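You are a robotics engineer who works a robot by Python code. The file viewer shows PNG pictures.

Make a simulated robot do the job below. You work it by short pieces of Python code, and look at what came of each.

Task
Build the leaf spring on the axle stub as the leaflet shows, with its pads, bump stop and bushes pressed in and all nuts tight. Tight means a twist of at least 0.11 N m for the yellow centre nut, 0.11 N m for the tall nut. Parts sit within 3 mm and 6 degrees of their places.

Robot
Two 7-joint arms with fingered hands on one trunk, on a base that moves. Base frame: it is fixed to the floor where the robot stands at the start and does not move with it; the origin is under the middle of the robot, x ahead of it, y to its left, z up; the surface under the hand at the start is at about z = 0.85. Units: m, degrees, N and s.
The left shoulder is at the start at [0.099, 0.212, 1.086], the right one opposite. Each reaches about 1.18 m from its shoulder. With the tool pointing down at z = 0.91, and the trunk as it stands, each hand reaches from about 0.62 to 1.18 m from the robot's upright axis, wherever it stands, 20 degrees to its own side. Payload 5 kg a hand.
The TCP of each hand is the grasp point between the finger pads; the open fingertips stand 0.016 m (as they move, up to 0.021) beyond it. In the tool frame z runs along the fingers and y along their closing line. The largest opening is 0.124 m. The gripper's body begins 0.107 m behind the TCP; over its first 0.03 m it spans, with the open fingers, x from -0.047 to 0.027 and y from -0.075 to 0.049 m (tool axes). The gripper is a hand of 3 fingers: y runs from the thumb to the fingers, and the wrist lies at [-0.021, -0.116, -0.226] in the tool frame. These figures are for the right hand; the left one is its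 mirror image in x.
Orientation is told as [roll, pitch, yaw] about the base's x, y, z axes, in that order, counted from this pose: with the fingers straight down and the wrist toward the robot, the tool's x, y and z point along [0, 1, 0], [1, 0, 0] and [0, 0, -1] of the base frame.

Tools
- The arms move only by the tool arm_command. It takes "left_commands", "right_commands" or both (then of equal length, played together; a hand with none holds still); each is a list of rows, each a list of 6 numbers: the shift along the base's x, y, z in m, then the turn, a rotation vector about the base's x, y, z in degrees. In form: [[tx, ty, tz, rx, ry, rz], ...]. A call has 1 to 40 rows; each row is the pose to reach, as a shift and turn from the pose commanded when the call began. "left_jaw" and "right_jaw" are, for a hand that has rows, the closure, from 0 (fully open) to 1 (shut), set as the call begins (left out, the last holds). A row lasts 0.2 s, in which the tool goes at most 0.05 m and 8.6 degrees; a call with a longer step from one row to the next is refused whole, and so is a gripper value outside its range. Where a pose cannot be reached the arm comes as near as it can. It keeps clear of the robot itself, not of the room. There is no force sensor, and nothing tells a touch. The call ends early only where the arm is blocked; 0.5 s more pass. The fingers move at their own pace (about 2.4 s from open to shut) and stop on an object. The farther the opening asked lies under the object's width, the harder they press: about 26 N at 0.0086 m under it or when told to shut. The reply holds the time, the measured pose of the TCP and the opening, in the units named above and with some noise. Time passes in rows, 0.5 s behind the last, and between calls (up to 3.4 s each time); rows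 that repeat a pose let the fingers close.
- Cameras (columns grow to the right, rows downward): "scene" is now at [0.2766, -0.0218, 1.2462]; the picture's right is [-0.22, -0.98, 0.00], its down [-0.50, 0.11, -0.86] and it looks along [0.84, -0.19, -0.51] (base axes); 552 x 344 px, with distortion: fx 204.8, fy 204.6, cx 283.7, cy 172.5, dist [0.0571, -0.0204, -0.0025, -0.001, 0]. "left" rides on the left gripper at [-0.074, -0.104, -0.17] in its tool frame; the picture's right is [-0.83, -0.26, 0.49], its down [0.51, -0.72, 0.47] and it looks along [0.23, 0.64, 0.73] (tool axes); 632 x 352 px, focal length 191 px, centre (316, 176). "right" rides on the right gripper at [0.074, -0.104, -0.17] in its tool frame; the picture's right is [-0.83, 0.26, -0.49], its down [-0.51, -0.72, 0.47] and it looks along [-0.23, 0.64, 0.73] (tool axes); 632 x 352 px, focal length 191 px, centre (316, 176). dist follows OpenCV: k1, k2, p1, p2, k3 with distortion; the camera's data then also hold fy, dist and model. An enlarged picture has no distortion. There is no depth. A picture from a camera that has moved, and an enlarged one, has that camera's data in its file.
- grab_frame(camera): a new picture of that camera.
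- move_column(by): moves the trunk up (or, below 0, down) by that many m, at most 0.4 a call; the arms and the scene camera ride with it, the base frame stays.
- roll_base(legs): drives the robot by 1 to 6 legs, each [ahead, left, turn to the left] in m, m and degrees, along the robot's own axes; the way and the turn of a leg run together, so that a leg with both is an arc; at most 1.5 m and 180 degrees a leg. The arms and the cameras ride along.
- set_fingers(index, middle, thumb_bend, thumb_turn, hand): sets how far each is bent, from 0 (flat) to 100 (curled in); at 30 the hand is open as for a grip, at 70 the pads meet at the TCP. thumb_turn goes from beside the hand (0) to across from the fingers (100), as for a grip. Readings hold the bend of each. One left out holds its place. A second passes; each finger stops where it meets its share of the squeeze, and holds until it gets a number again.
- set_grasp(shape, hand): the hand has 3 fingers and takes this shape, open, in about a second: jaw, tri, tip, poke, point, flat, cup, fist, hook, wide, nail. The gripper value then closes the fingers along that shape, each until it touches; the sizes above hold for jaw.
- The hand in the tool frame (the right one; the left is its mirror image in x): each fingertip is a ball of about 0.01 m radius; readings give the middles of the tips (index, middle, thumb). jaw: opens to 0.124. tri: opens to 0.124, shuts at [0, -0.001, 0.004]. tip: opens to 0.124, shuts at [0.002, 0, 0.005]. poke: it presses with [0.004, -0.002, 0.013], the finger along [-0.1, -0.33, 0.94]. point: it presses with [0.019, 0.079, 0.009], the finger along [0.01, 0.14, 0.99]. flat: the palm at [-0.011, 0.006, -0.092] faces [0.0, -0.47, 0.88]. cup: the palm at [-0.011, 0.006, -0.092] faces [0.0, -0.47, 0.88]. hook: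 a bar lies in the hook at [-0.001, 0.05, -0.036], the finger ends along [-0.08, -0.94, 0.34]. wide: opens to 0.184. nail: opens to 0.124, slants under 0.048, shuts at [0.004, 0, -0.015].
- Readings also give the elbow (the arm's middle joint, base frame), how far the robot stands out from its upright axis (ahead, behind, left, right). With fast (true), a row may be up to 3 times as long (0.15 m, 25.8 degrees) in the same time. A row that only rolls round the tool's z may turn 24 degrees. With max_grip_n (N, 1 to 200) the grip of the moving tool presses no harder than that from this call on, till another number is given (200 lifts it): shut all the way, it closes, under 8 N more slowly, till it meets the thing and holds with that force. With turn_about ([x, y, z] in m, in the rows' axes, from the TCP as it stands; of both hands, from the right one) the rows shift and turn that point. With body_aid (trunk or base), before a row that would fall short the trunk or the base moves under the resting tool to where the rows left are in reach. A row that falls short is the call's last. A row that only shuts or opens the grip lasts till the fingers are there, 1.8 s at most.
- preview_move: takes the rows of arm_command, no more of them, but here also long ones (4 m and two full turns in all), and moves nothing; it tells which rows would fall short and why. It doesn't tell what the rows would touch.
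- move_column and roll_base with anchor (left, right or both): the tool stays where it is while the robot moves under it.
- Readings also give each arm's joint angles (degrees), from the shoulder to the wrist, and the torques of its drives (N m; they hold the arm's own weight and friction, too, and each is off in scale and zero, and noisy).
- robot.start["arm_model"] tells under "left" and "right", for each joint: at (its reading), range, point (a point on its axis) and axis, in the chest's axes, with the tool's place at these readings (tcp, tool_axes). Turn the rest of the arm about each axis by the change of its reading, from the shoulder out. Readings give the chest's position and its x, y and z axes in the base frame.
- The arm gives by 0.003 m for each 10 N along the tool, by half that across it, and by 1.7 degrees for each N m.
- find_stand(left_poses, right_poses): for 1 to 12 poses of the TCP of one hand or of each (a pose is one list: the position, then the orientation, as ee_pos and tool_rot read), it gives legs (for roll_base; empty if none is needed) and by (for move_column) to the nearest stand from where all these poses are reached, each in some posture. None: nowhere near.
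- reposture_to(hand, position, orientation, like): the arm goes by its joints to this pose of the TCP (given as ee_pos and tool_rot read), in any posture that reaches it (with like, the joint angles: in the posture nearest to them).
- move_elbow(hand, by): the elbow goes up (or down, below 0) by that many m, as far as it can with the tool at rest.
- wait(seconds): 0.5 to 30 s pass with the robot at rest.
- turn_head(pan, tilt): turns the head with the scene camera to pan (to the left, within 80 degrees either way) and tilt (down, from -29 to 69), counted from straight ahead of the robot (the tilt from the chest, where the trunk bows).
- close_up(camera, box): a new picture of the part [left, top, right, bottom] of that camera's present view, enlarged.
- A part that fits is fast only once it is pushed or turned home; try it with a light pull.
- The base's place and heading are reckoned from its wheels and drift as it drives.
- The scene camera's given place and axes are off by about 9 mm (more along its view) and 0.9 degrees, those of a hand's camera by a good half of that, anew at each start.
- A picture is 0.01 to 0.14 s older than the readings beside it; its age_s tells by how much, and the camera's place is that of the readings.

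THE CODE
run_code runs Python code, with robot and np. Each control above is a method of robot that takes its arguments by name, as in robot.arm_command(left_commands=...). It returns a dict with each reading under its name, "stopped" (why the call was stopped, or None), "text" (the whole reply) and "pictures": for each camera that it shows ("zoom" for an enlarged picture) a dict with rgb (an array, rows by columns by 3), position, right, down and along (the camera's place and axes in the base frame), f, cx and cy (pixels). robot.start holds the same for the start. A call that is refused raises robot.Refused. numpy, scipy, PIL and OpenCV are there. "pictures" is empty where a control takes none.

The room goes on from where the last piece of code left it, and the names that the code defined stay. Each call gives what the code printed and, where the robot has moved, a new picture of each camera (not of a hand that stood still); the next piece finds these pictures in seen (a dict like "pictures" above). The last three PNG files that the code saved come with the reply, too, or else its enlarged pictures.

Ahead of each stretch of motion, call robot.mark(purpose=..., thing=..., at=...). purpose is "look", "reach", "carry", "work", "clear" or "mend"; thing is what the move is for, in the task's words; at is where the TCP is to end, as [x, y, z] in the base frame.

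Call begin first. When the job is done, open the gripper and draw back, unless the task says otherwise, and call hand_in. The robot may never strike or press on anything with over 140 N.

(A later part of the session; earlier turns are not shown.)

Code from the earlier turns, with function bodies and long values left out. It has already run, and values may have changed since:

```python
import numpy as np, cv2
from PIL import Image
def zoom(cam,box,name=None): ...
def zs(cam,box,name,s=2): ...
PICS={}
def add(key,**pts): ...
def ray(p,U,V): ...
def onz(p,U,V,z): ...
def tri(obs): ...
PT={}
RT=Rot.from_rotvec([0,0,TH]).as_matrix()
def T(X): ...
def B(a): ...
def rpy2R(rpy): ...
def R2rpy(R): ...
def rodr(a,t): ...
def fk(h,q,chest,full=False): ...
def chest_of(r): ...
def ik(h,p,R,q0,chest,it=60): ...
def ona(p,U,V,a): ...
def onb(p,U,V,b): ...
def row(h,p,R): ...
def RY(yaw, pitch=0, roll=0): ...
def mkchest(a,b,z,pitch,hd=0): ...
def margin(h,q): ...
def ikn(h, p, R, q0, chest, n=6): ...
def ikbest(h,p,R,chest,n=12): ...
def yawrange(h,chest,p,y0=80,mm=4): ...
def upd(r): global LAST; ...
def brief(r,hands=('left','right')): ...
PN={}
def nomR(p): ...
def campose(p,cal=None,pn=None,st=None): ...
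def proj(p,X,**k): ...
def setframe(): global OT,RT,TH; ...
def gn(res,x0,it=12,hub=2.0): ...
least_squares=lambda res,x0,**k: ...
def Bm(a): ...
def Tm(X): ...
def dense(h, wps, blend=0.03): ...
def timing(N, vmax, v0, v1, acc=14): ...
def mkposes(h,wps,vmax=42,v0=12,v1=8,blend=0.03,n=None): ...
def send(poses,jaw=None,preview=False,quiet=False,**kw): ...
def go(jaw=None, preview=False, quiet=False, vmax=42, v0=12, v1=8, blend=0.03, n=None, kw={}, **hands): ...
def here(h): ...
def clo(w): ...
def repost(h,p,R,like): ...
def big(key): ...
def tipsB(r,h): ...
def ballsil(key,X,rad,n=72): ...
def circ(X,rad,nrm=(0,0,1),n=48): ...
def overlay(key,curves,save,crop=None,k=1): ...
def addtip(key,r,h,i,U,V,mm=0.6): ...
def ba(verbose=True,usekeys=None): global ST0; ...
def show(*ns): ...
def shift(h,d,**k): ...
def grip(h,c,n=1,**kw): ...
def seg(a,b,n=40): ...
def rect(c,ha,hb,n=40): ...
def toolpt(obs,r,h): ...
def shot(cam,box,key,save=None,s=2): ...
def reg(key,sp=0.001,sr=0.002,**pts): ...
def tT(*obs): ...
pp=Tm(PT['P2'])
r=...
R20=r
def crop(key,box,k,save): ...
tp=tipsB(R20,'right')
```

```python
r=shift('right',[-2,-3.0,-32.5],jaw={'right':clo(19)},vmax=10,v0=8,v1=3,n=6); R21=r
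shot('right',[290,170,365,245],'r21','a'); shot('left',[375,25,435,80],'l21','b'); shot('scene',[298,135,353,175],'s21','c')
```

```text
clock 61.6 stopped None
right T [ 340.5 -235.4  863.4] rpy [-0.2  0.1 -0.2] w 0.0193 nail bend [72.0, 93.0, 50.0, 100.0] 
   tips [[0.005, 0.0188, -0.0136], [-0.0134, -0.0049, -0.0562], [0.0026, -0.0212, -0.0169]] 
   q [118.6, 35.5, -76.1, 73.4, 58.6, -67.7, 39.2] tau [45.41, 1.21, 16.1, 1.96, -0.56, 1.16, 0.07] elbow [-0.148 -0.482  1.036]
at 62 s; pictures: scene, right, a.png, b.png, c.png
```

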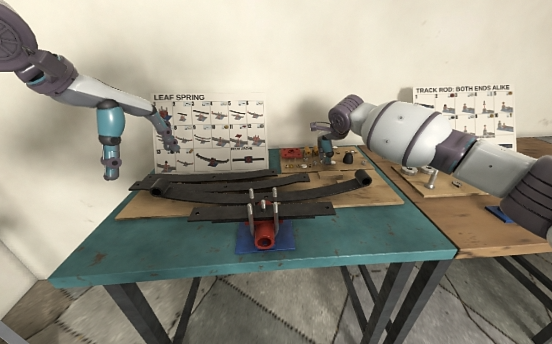

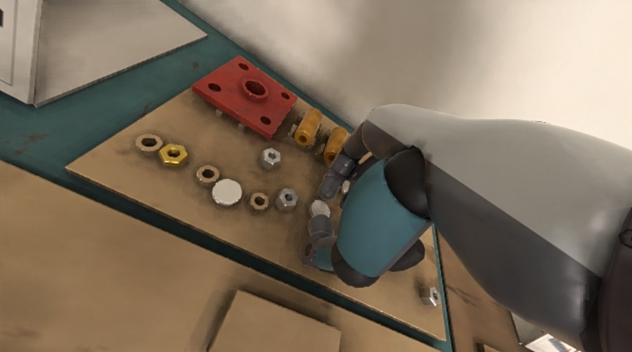

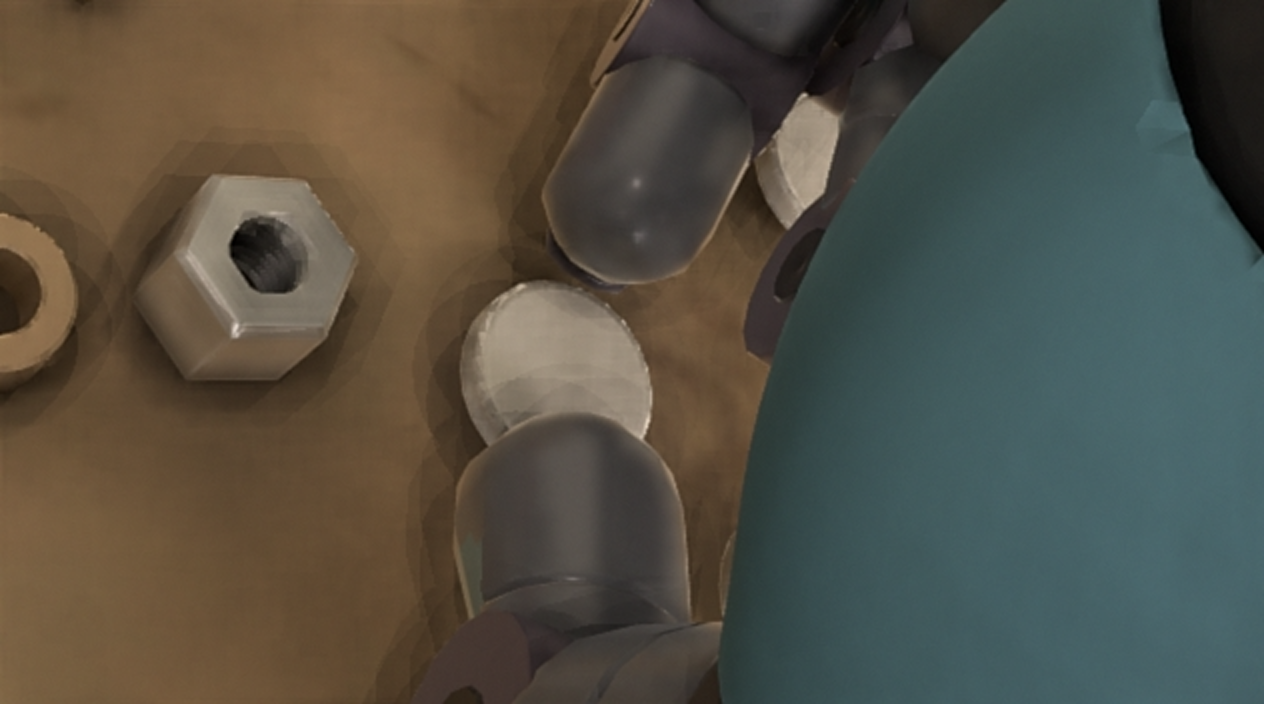

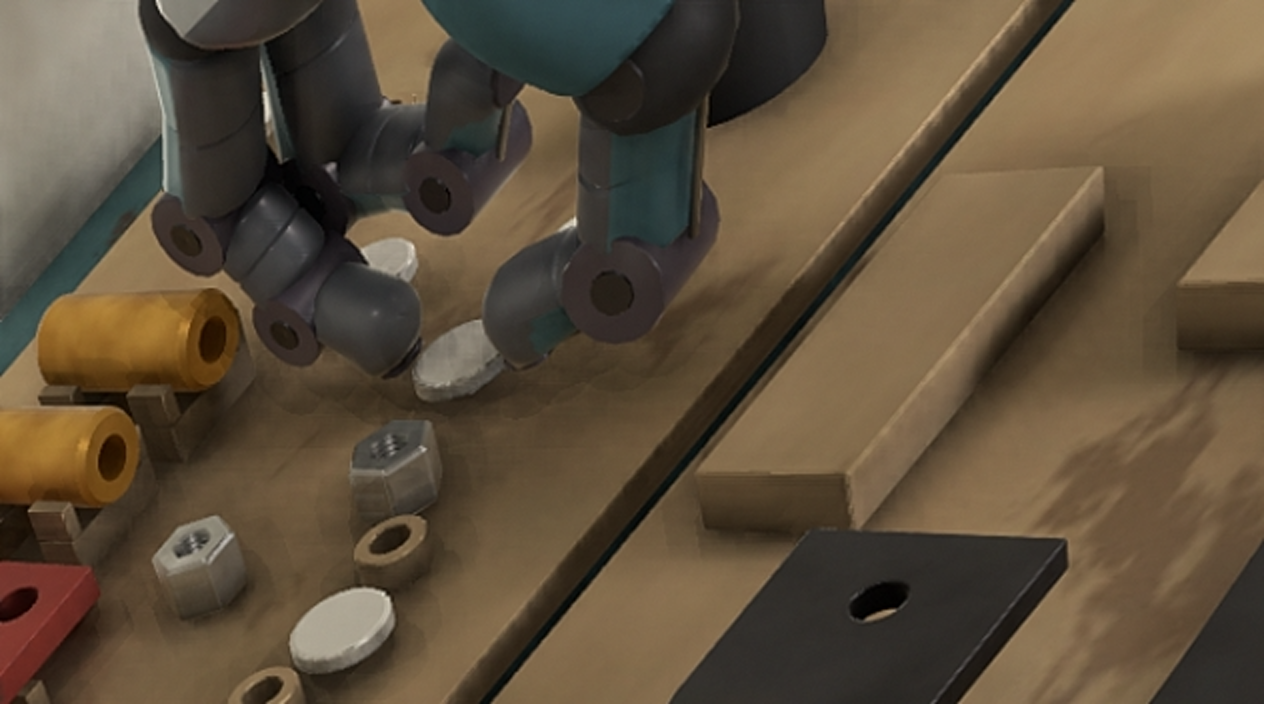

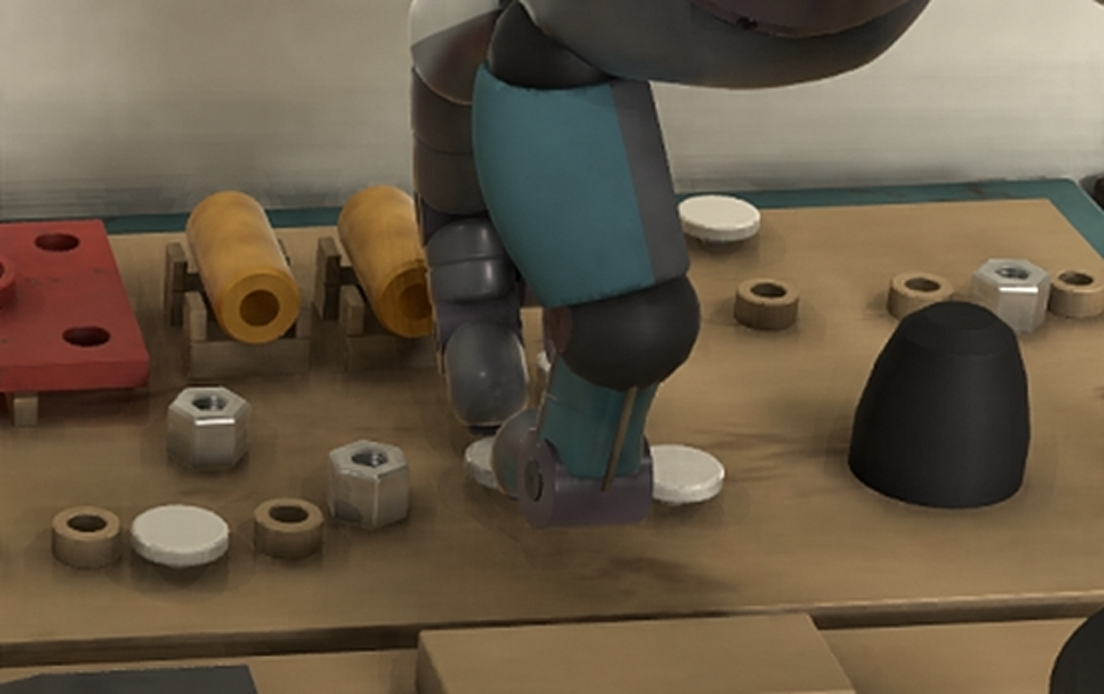

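```python
reg('r21',N2=(268,255),P2=(561,371))
reg('l21',P1=(342,625),N1=(191,541),N2=(388,444),R3=(391,538),L4b=(879,601))
reg('s21',P1=(180,530),N1=(209,402),N2=(368,457),R4=(767,290),N3=(1013,272),R2=(87,523),P6=(719,213))
tp=tipsB(R21,'right'); print(Tm(tp))
print('index nail',tT(('s21',490,431),('r21',582,277),('l21',406,364)))
print('thumb nail near corner',onb('l21',520,367,Tm(tp[2])[1]/1000+.0035)*1000)
print('balls',tT(('s21',485,383),('r21',632,197),('l21',375,322)),tT(('s21',537,457),('r21',570,517),('l21',533,302)))
```

```text
reg r21 [-1.4 -0.1  0.1  0.9  1.  -2.5] res 4.5
reg l21 [-0.4  0.3  0.7 -0.3 -0.4  1.5] res 2.5
reg s21 [ 0.3 -0.7  0.   0.7 -0.3  0.5] res 1.6
[[ 359.3148 -230.3978  876.9496]
 [ 335.6278 -248.5691  919.6549]
 [ 319.3128 -232.6513  880.3278]]
index nail (array([ 357.3, -231.3,  864.9]), [0.71, 1.17, 0.8])
thumb nail near corner [ 325.8087 -229.1513  864.667 ]
balls (array([ 362.1, -230.2,  875.6]), [0.34, 0.75, 0.45]) (array([ 322.9, -233. ,  876.7]), [0.56, 0.41, 0.41])
at 62 s; pictures: none, as the robot has not moved
```

```python
r=shift('right',[1.0,-0.5,-1.5],quiet=True)
r=grip('right',1.0,max_grip_n=5)
robot.mark(purpose='carry',thing='pad',at=list(Bm([0,-153,925])))
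r=shift('right',[0,0,24],vmax=8,v0=4,v1=8); R22=r
shot('right',[290,170,365,245],'r22','a'); shot('left',[375,15,435,70],'l22','b'); shot('scene',[298,130,353,170],'s22','c')
```

```text
clock 63.2 stopped None
right T [ 342.7 -234.8  861.8] rpy [-0.2  0.1 -0.2] w 0.014 nail bend [73.0, 96.0, 50.0, 100.0] 
   tips [[0.0048, 0.0157, -0.0145], [-0.0132, -0.005, -0.062], [0.0029, -0.0195, -0.016]] 
   q [118.6, 35.4, -76.1, 73.2, 58.6, -67.6, 39.1] tau [46.24, 2.52, 15.57, 2.75, -0.55, 0.89, 0.1] elbow [-0.15  -0.484  1.038]
clock 64.5 stopped None
right T [ 343.8 -236.3  884.7] rpy [-0.2  0.1 -0.2] w 0.014 nail bend [73.0, 99.0, 50.0, 100.0] 
   tips [[0.0048, 0.0157, -0.0145], [-0.0134, -0.0038, -0.0683], [0.0029, -0.0195, -0.016]] 
   q [119.8, 35.2, -75.8, 72.7, 59.6, -68.8, 38.3] tau [45.55, 1.81, 15.77, 1.43, -0.58, 0.9, 0.08] elbow [-0.148 -0.48   1.047]
at 64 s; pictures: scene, right, a.png, b.png, c.png
```

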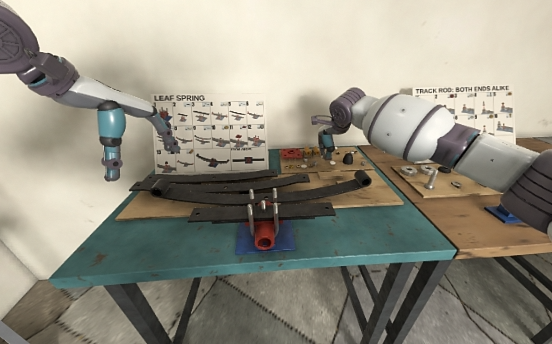

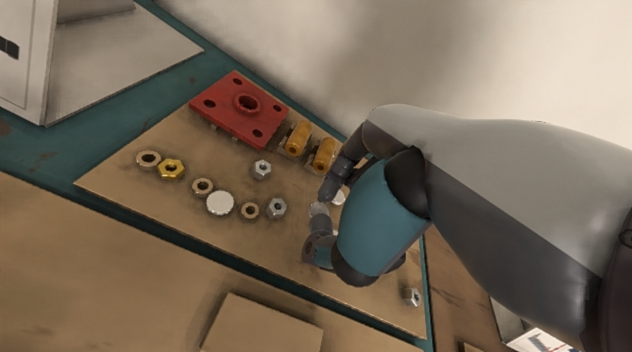

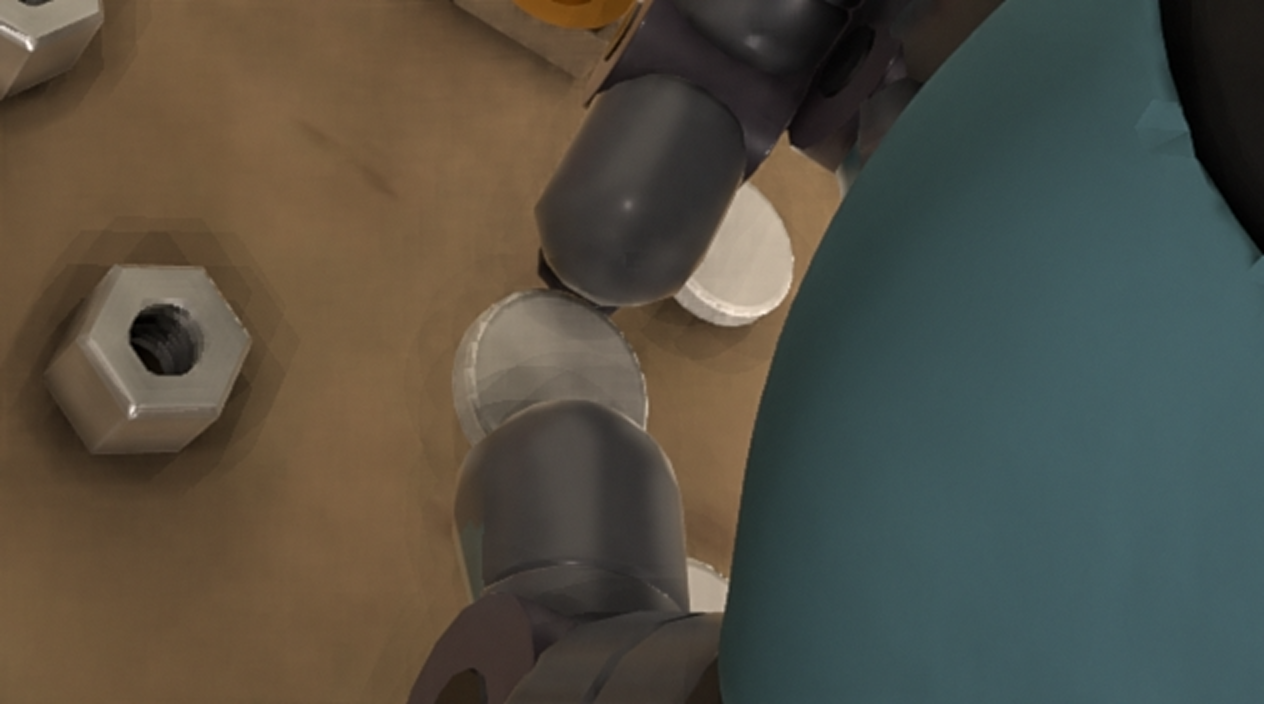

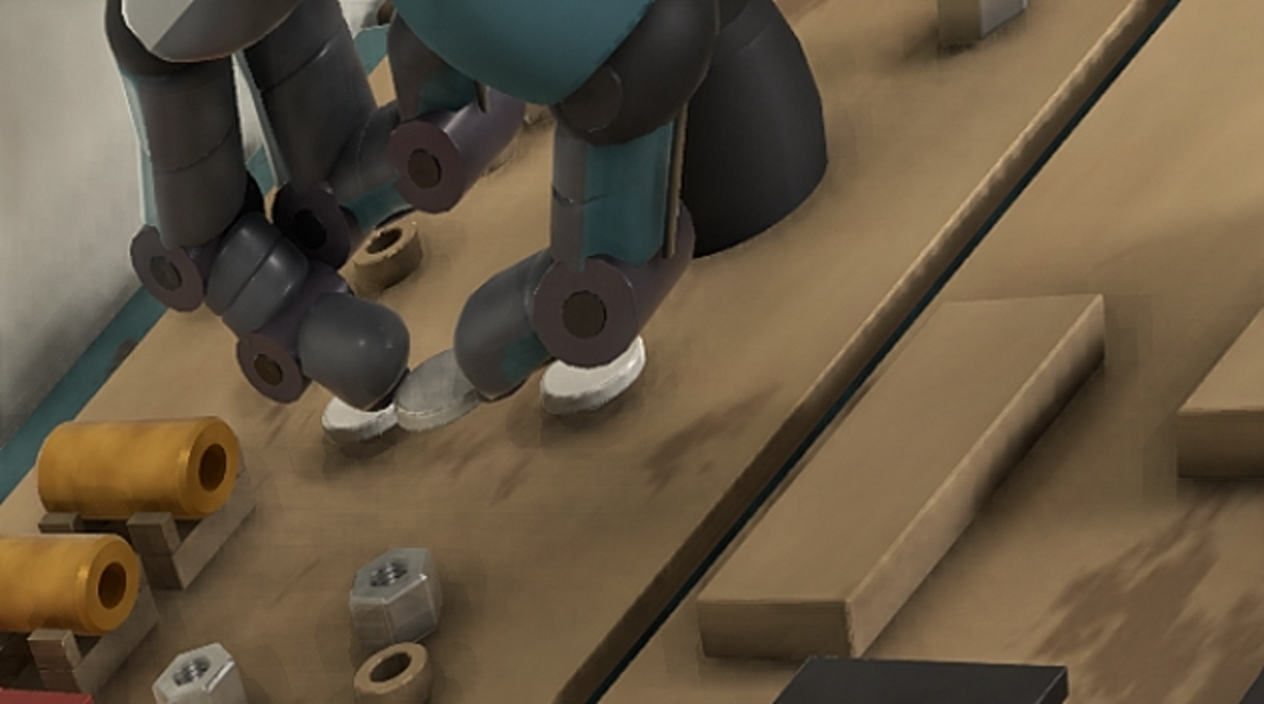

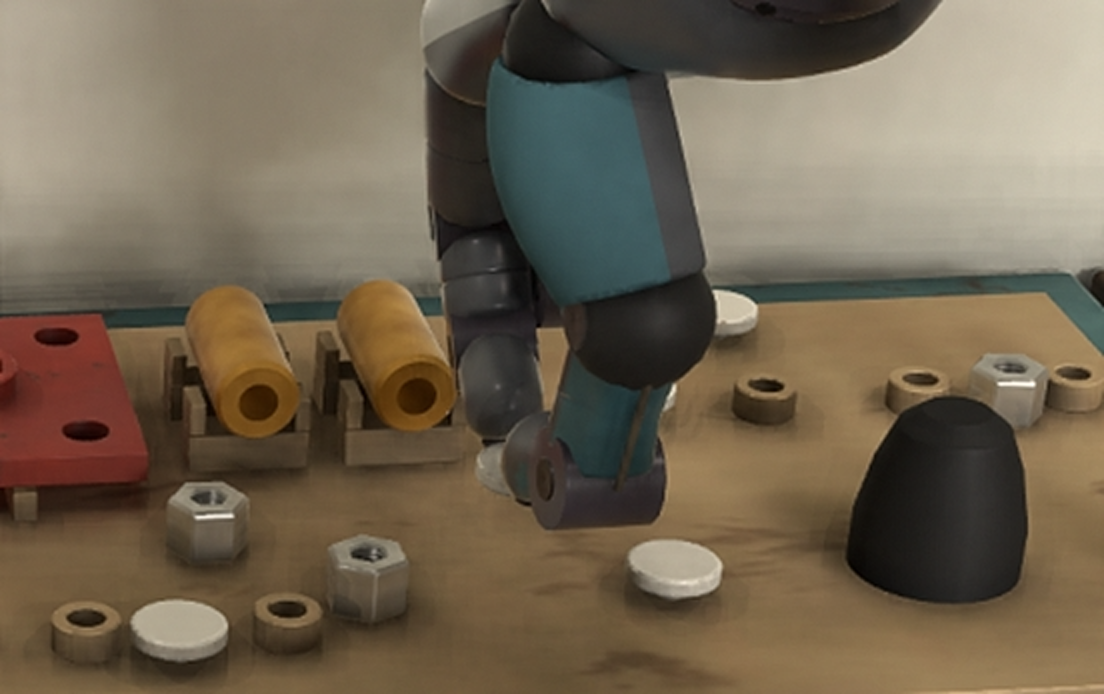

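```python
reg('s19',UFL=(439,274),UBL=(451,170),UBR=(615,162),UFR=(621,264),BPfr=(757,581),BPfl=(341,609),L4c=(274,152),L3c=(195,84),L4b=(820,84))
reg('l19',UFL=(872,421),UBL=(706,385),UBR=(782,287),UFR=(961,306),CB=(819,373),BPfr=(1024,437),BPfl=(853,663),L5c=(584,412),L4c=(379,529),L3b=(439,336))
HR=tT(('s19',979,297),('l19',1013,169)); HL=tT(('s19',83,335),('l19',595,684)); print(HR,HL)
HR=HR[0];HL=HL[0]
reg('r22',N2=(166,336)); reg('l22',N2=(388,573),N1=(190,669),R3=(392,667),R4=(386,243))
pc=tT(('r22',555,381),('l22',444,384)); print(pc,here('right')[0]); OFF=pc[0]-here('right')[0]; print(OFF)
t=HR+[0,0,16]-OFF; R=RY(0); p=here('right')[0]
r=go(right=[([p[0]-20,p[1],965],R),([t[0]+30,t[1]-5,975],R),([t[0],t[1],965],R),(t,R)],vmax=36,v0=10,v1=4,blend=0.02)
shot('right',[280,170,365,260],'r23','a'); shot('left',[490,20,570,90],'l23','b'); shot('scene',[295,180,355,230],'s23','c')
```

```text
reg s19 [ 0.7  0.  -0.2 -0.3 -0.  -0.7] res 1.7
reg l19 [-0.5  1.2  0.9  0.2  0.8  1.5] res 2.0
(array([  -4.5, -152.6,  923.5]), [0.38, 0.38]) (array([  2.1, 154.5, 923.9]), [0.06, 0.06])
reg r22 [-0.4  0.1 -0.2  0.1  0.3 -0.1] res 0.1
reg l22 [-0.1  0.9 -0.4 -2.9  0.1  1.2] res 2.4
(array([ 344.5, -234.8,  887.4]), [0.21, 0.21]) [ 342.6942 -236.4391  885.    ]
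[1.8058 1.6391 2.4   ]
clock 68.0 stopped None
right T [  -5.3 -153.6  937.4] rpy [-0.2  0.1 -0.2] w 0.014 nail bend [73.0, 99.0, 50.0, 100.0] 
   tips [[0.0048, 0.0157, -0.0145], [-0.0134, -0.0038, -0.0683], [0.003, -0.0185, -0.0163]] 
   q [122.1, 52.5, -74.2, 131.7, 60.4, -92.5, 74.5] tau [30.26, 1.37, 14.74, -2.43, -1.11, 0.33, 0.05] elbow [-0.238 -0.594  1.073]
at 68 s; pictures: scene, right, a.png, b.png, c.png
```

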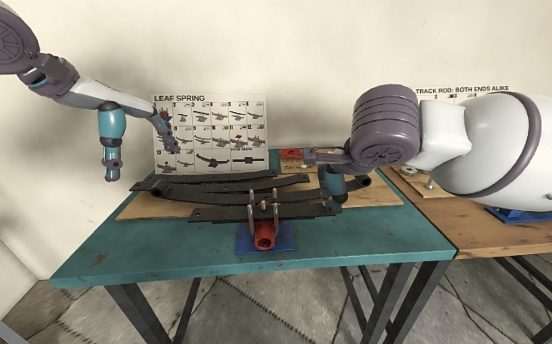

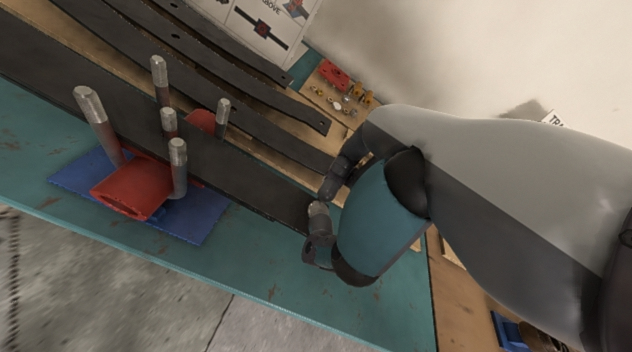

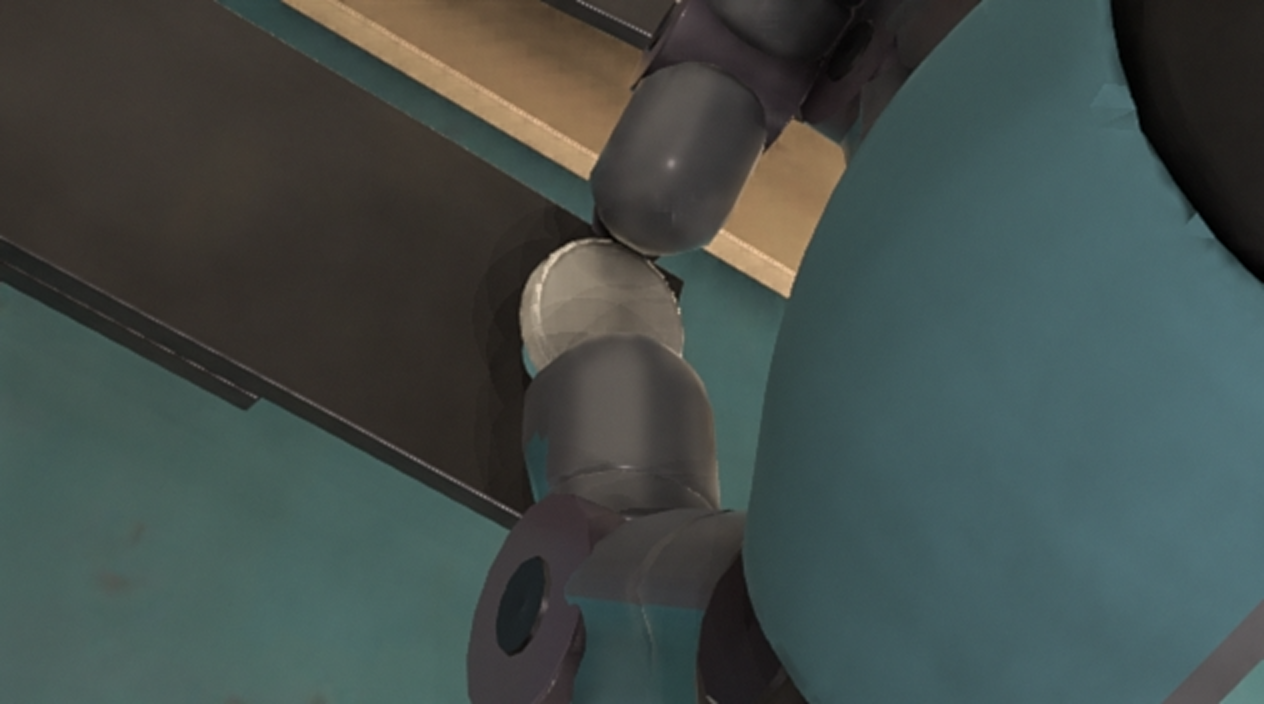

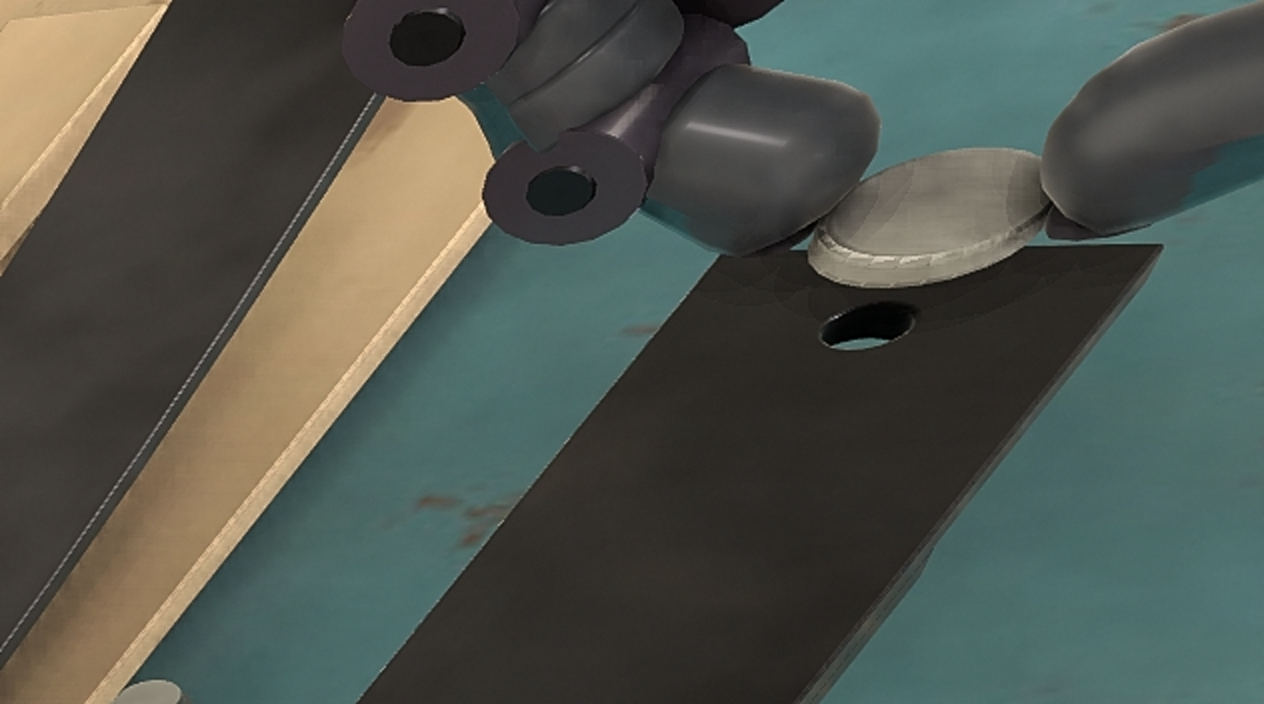

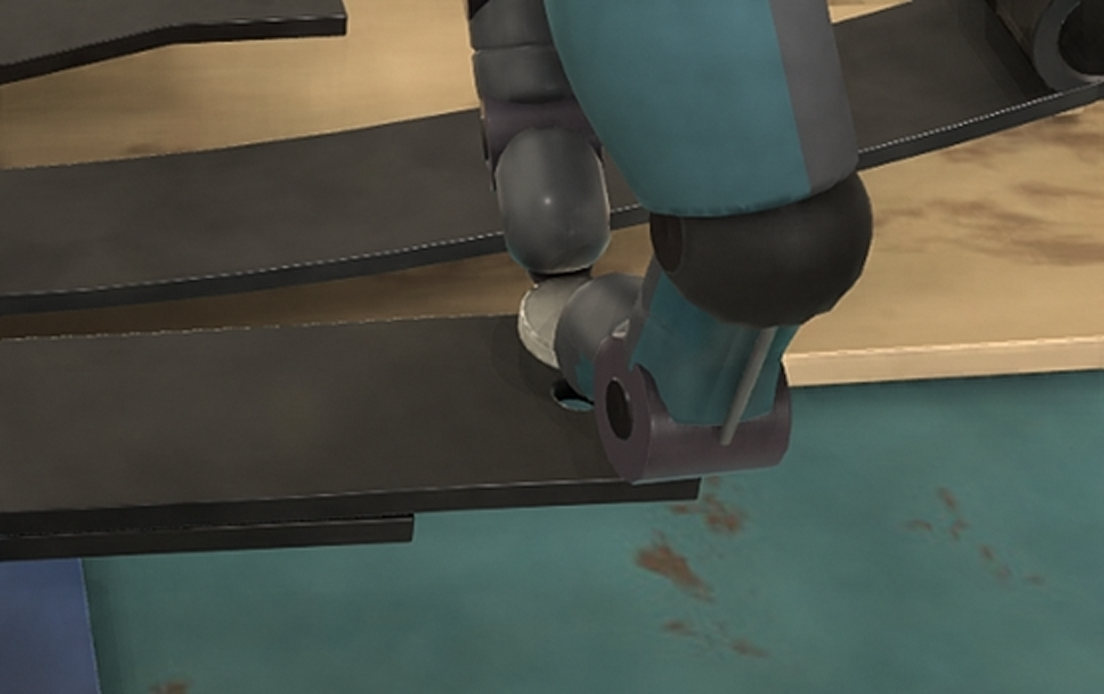

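```python
def fitcirc(marks,X0,r0,n0=(0,0,1),sr=0.0004,sn=0.15,verbose=True):
    n0=RT@np.array(n0,float); e1=np.cross(n0,RT@[0.01,1,0]); e1/=np.linalg.norm(e1); e2=np.cross(n0,e1)
    rays=[(ray(k,*uv)) for k,L in marks.items() for uv in L]
    def res(x):
        n=n0+x[4]*e1+x[5]*e2; n/=np.linalg.norm(n); r=[]
        for C,d in rays:
            P=C+d*((x[:3]-C)@n)/(d@n); u=P-x[:3]; L=np.linalg.norm(u); t=np.cross(n,u/L); m=np.cross(t,d); m/=np.linalg.norm(m)
            r.append((L-x[3])*abs(m@u/L)/0.0002)
        return np.array(r+[(x[3]-r0/1000)/sr,x[4]/sn,x[5]/sn])
    s=gn(res,np.r_[Bm(X0),r0/1000,0,0]); x=s.x; n=n0+x[4]*e1+x[5]*e2; n=(n/np.linalg.norm(n))@RT
    if verbose: print('circle',Tm(x[:3]).round(1),'r',round(x[3]*1000,1),'normal',n.round(3),'max res mm',round(np.abs(s.fun[:-3]).max()*.2,2))
    return Tm(x[:3]),n
PT['hR']=Bm(HR); yw=np.arctan2(HR[0]-HL[0],HL[1]-HR[1]); ub=np.array([np.sin(yw),-np.cos(yw),0]); ua=np.array([np.cos(yw),np.sin(yw),0])
reg('l23',hR=(868,326)); reg('s23',hR=(577,397))
cb=Tm(onz('l23',721,254,HR[2]/1000)); cf=Tm(onz('l23',1162,245,HR[2]/1000)); print(cb,cf,Tm(onz('s23',700,479,HR[2]/1000)),Tm(onz('r23',683,283,HR[2]/1000)))
PT['cb']=Bm(cb); reg('r23',cb=(683,283))
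c,n=fitcirc({'l23':[(825,228),(845,248),(890,256),(945,252),(1000,232),(880,175),(935,154),(990,149),(1035,157)],'r23':[(541,318),(548,280),(570,252),(605,242),(645,257),(672,290),(682,325)],'s23':[(524,312),(533,292),(535,335)]},HR+[0,0,16],10.4)
print('peg tip',c-n*8,HR)
```

```text
reg l23 [-0.3  0.   0.1 -0.1  0.4 -0.5] res 0.0
reg s23 [ 0.2 -0.1  0.2 -0.3 -0.5  0.1] res 0.1
[  17.1829 -168.0749  923.5   ] [ -26.8622 -167.5316  923.5   ] [ -26.8767 -167.922   923.5   ] [  17.3516 -170.6277  923.5   ]
reg r23 [ 1.   1.5 -0.6  1.4 -0.5  0.9] res 0.4
circle [  -6.1 -151.4  942.5] r 10.3 normal [-0.034 -0.019  0.999] max res mm 0.61
peg tip [  -5.881  -151.2515  934.477 ] [  -4.5 -152.6  923.5]
at 68 s; pictures: none, as the robot has not moved
```

```python
shot('right',[60,40,340,260],'r23w','c')
for c_ in ([-6.1,-151.4,942.5],[-5.2,-153.6,940.0]):
    print(proj('l23',Bm(c_)),proj('s23',Bm(c_)),proj('r23',Bm(c_)))
c=np.array([-5.2,-153.6,940.0])
cur=[circ(Bm(c),.0103,n=30),circ(Bm(c-[0,0,3.4]),.0109,n=30),circ(Bm(HR),.0043,n=16)]
overlay('l23',cur,'a',[740,100,1140,380],3); overlay('s23',cur,'b',[460,240,720,440],4);
```

```text
[935.4671 202.1619] [583.3054 318.0122] [615.1668 321.3461]
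[927.091 208.806] [593.1045 325.4026] [621.1782 329.7596]
at 68 s; pictures: c.png, a.png, b.png
```

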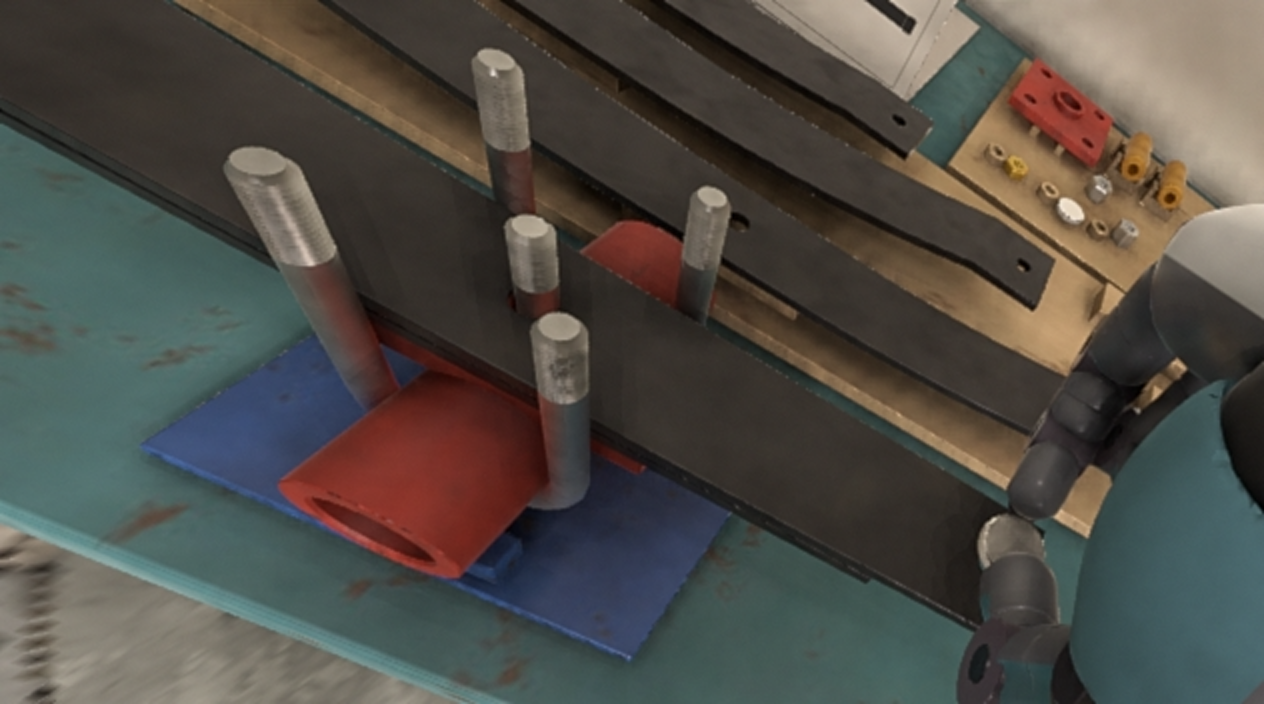

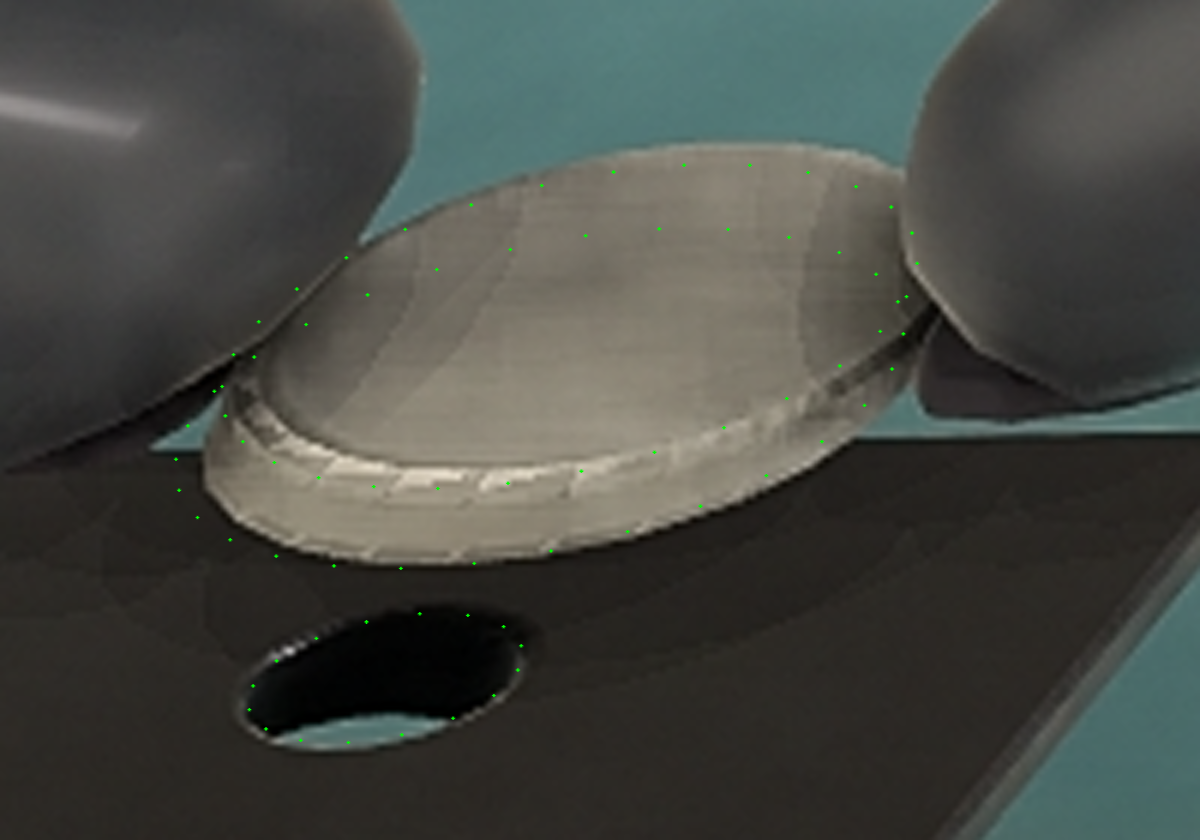

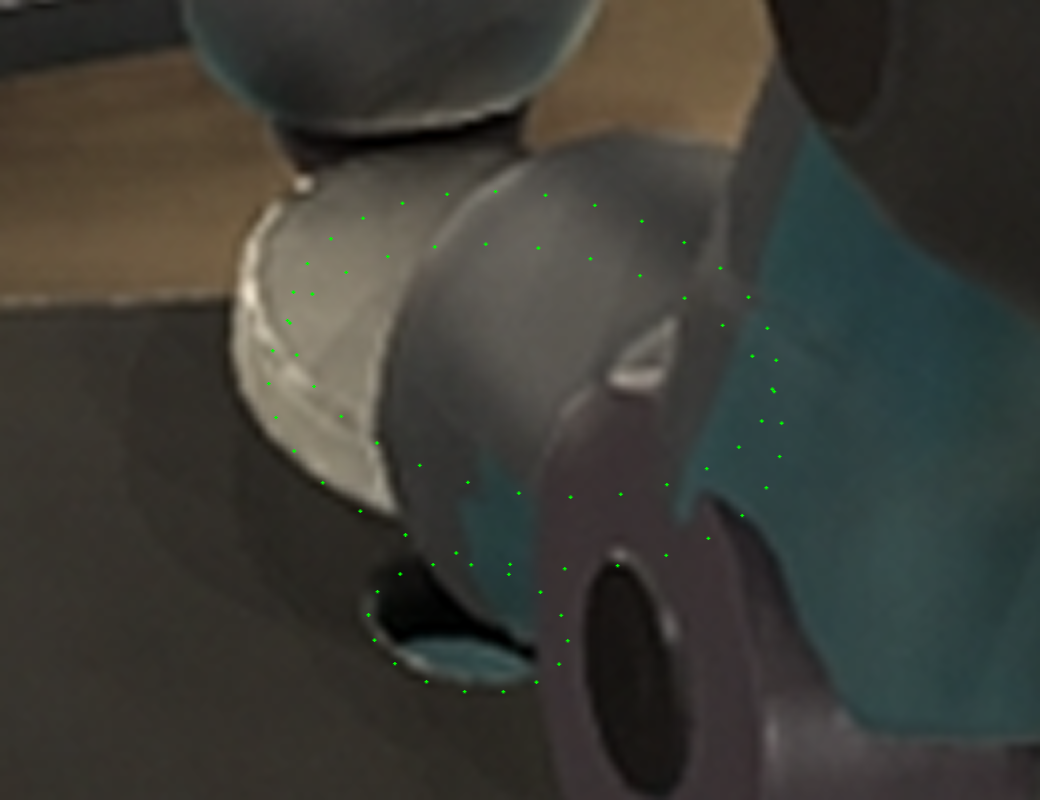

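```python
p,R=here('right')
r=go(right=[(p+[1.4,-1.3,-6],R),(p+[1.4,-1.3,-13],R)],vmax=3,v0=3,v1=2,blend=0.001)
shot('left',[490,20,570,90],'l24','a'); shot('scene',[295,180,355,230],'s24','b')
```

```text
clock 69.4 stopped None
right T [  -3.4 -154.7  925.5] rpy [-0.1 -0.1 -0.2] w 0.0128 nail bend [73.0, 99.0, 50.0, 100.0] 
   tips [[0.0053, 0.0171, -0.0127], [-0.0134, -0.0038, -0.0683], [0.0034, -0.0179, -0.0165]] 
   q [120.9, 52.7, -74.7, 131.7, 58.9, -91.7, 74.6] tau [25.97, 1.72, 12.9, -0.64, -0.31, 0.01, 0.09] elbow [-0.242 -0.592  1.069]
at 69 s; pictures: scene, right, a.png, b.png
```

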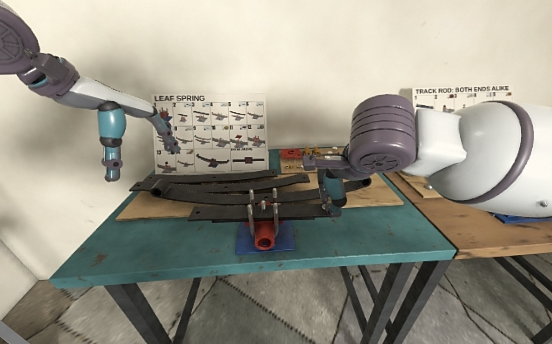

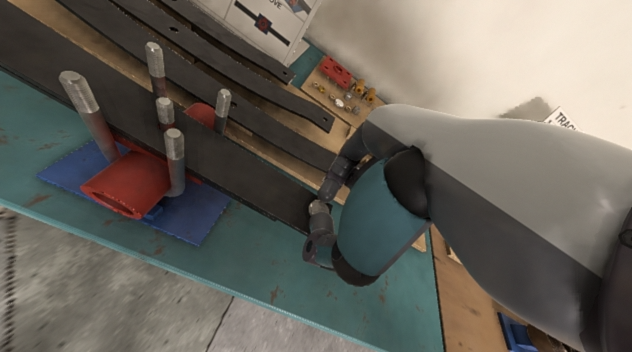

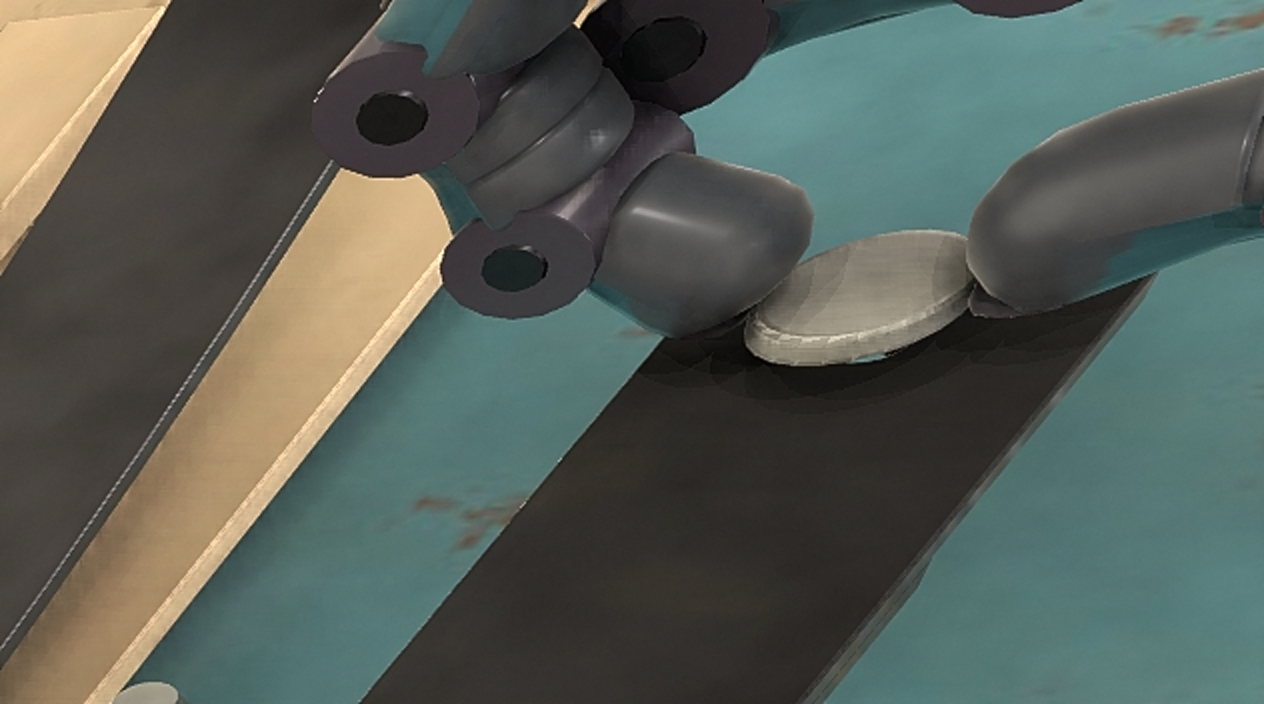

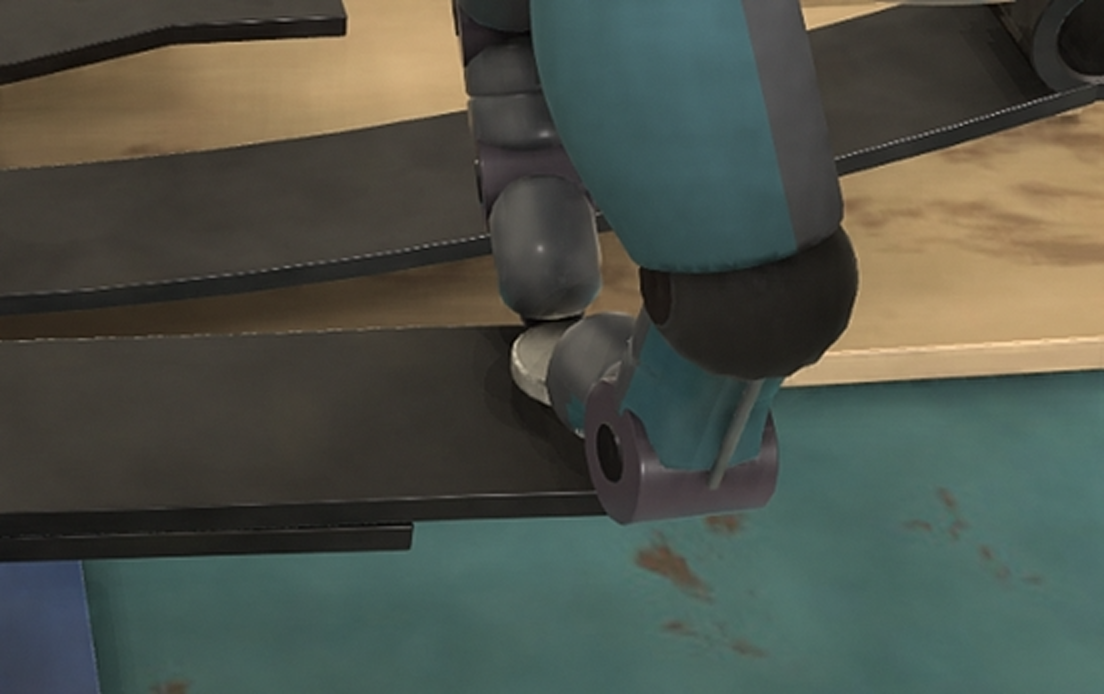

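```python
PN[PICS['l24']['pose']]=PN[PICS['l23']['pose']].copy(); PN[PICS['s24']['pose']]=PN[PICS['s23']['pose']].copy()
print(PICS['l23']['position'],PICS['l24']['position'],PICS['s23']['position'],PICS['s24']['position'])
def flow(k1,k2,box):
    a=cv2.cvtColor(big(k1),cv2.COLOR_RGB2GRAY).astype(np.float32); b=cv2.cvtColor(big(k2),cv2.COLOR_RGB2GRAY).astype(np.float32)
    x0,y0,x1,y1=box; m=cv2.matchTemplate(b[max(y0-30,0):y1+30,max(x0-30,0):x1+30],a[y0:y1,x0:x1],cv2.TM_CCOEFF_NORMED); _,s,_,l=cv2.minMaxLoc(m)
    return l[0]+max(x0-30,0)-x0,l[1]+max(y0-30,0)-y0,round(s,2)
print(flow('l23','l24',[410,480,520,560]),flow('l23','l24',[100,40,200,160]),flow('s23','s24',[620,530,760,670]),flow('s23','s24',[370,500,440,560]))
c,n=fitcirc({'l24':[(757,310),(780,328),(830,335),(890,326),(940,303),(810,260),(870,236),(925,230),(965,238)],'s24':[(519,362),(524,342),(540,328),(530,382)]},HR+[0,0,6],10.1)
print('peg tip',c-n*8)
print('front edge',[ona('s24',u,v,a_/1000)*1000 for u,v,a_ in ((590,491,-26.5),(10,512,-24))],'before',[ona('s23',u,v,a_/1000)*1000 for u,v,a_ in ((590,483,-26.5),(10,511,-24))])
crop('l24',[700,200,1060,440],3,'a'); shot('right',[290,180,350,250],'r24','b')
```

```text
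[0.682  0.2402 1.2182] [0.6818 0.2412 1.219 ] [0.3091 0.1215 1.2462] [0.3087 0.1217 1.2464]
(4, 3, 0.96) (-2, 2, 1.0) (-1, 0, 0.97) (-1, 8, 0.99)
circle [  -2.5 -152.5  930.8] r 10.1 normal [0.066 0.026 0.998] max res mm 0.9
peg tip [  -3.048  -152.7089  922.7763]
front edge [array([ -26.5   , -149.4104,  921.909 ]), array([-24.    , -51.184 , 922.5213])] before [array([ -26.5   , -149.1193,  923.704 ]), array([-24.    , -51.1705, 922.7327])]
at 69 s; pictures: a.png, b.png
```

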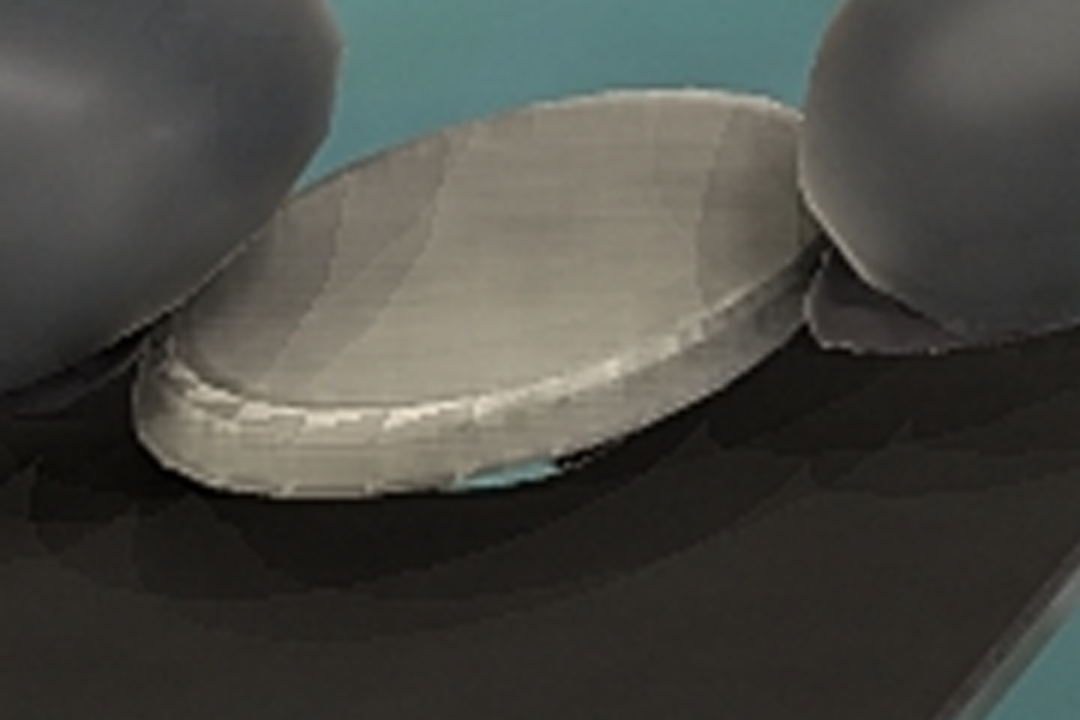

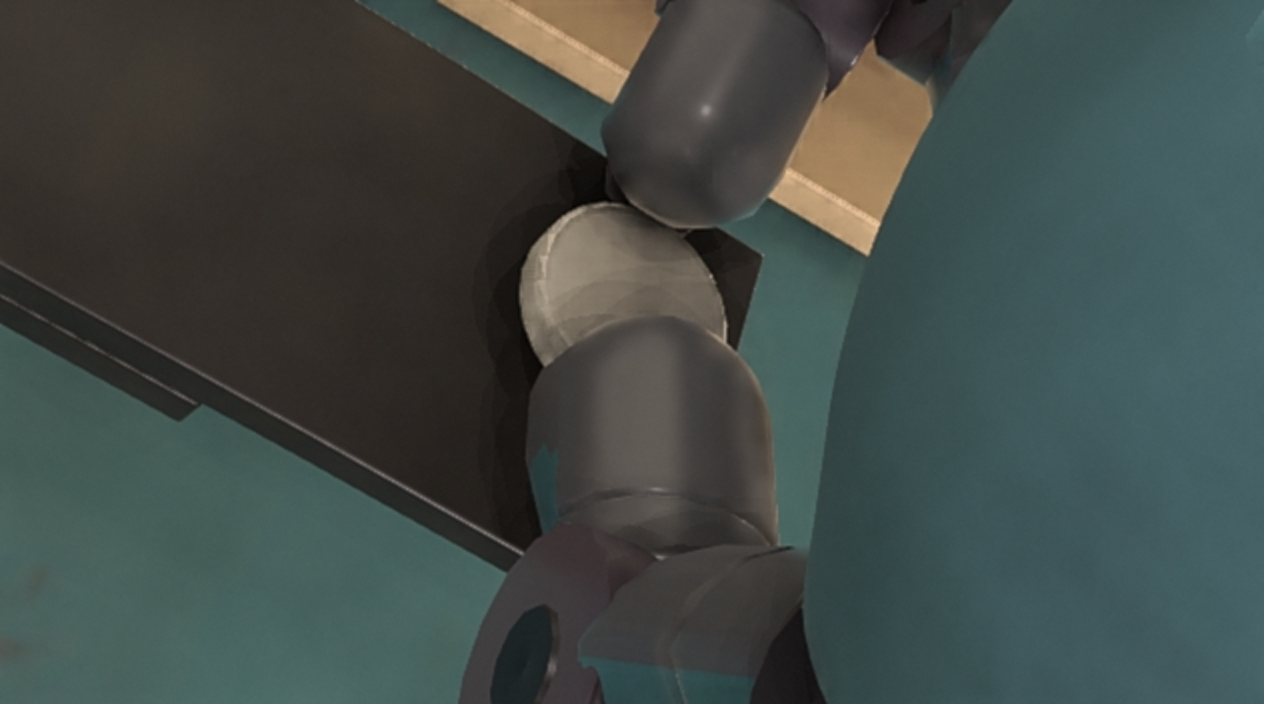

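```python
r=shift('right',[-1.7,0,0],vmax=1,v0=1,v1=1)
shot('left',[490,20,570,90],'l25','a'); shot('scene',[295,180,355,230],'s25','b')
```

```text
clock 70.1 stopped None
right T [  -5.1 -155.8  923.9] rpy [-0.2  0.1 -0.1] w 0.0121 nail bend [73.0, 99.0, 50.0, 100.0] 
   tips [[0.0044, 0.0159, -0.0135], [-0.0134, -0.0038, -0.0683], [0.0029, -0.0188, -0.0172]] 
   q [120.8, 52.8, -74.7, 131.9, 58.9, -91.7, 74.6] tau [29.56, 0.83, 14.46, -0.34, -1.09, 0.23, 0.07] elbow [-0.244 -0.592  1.067]
at 70 s; pictures: scene, a.png, b.png
```

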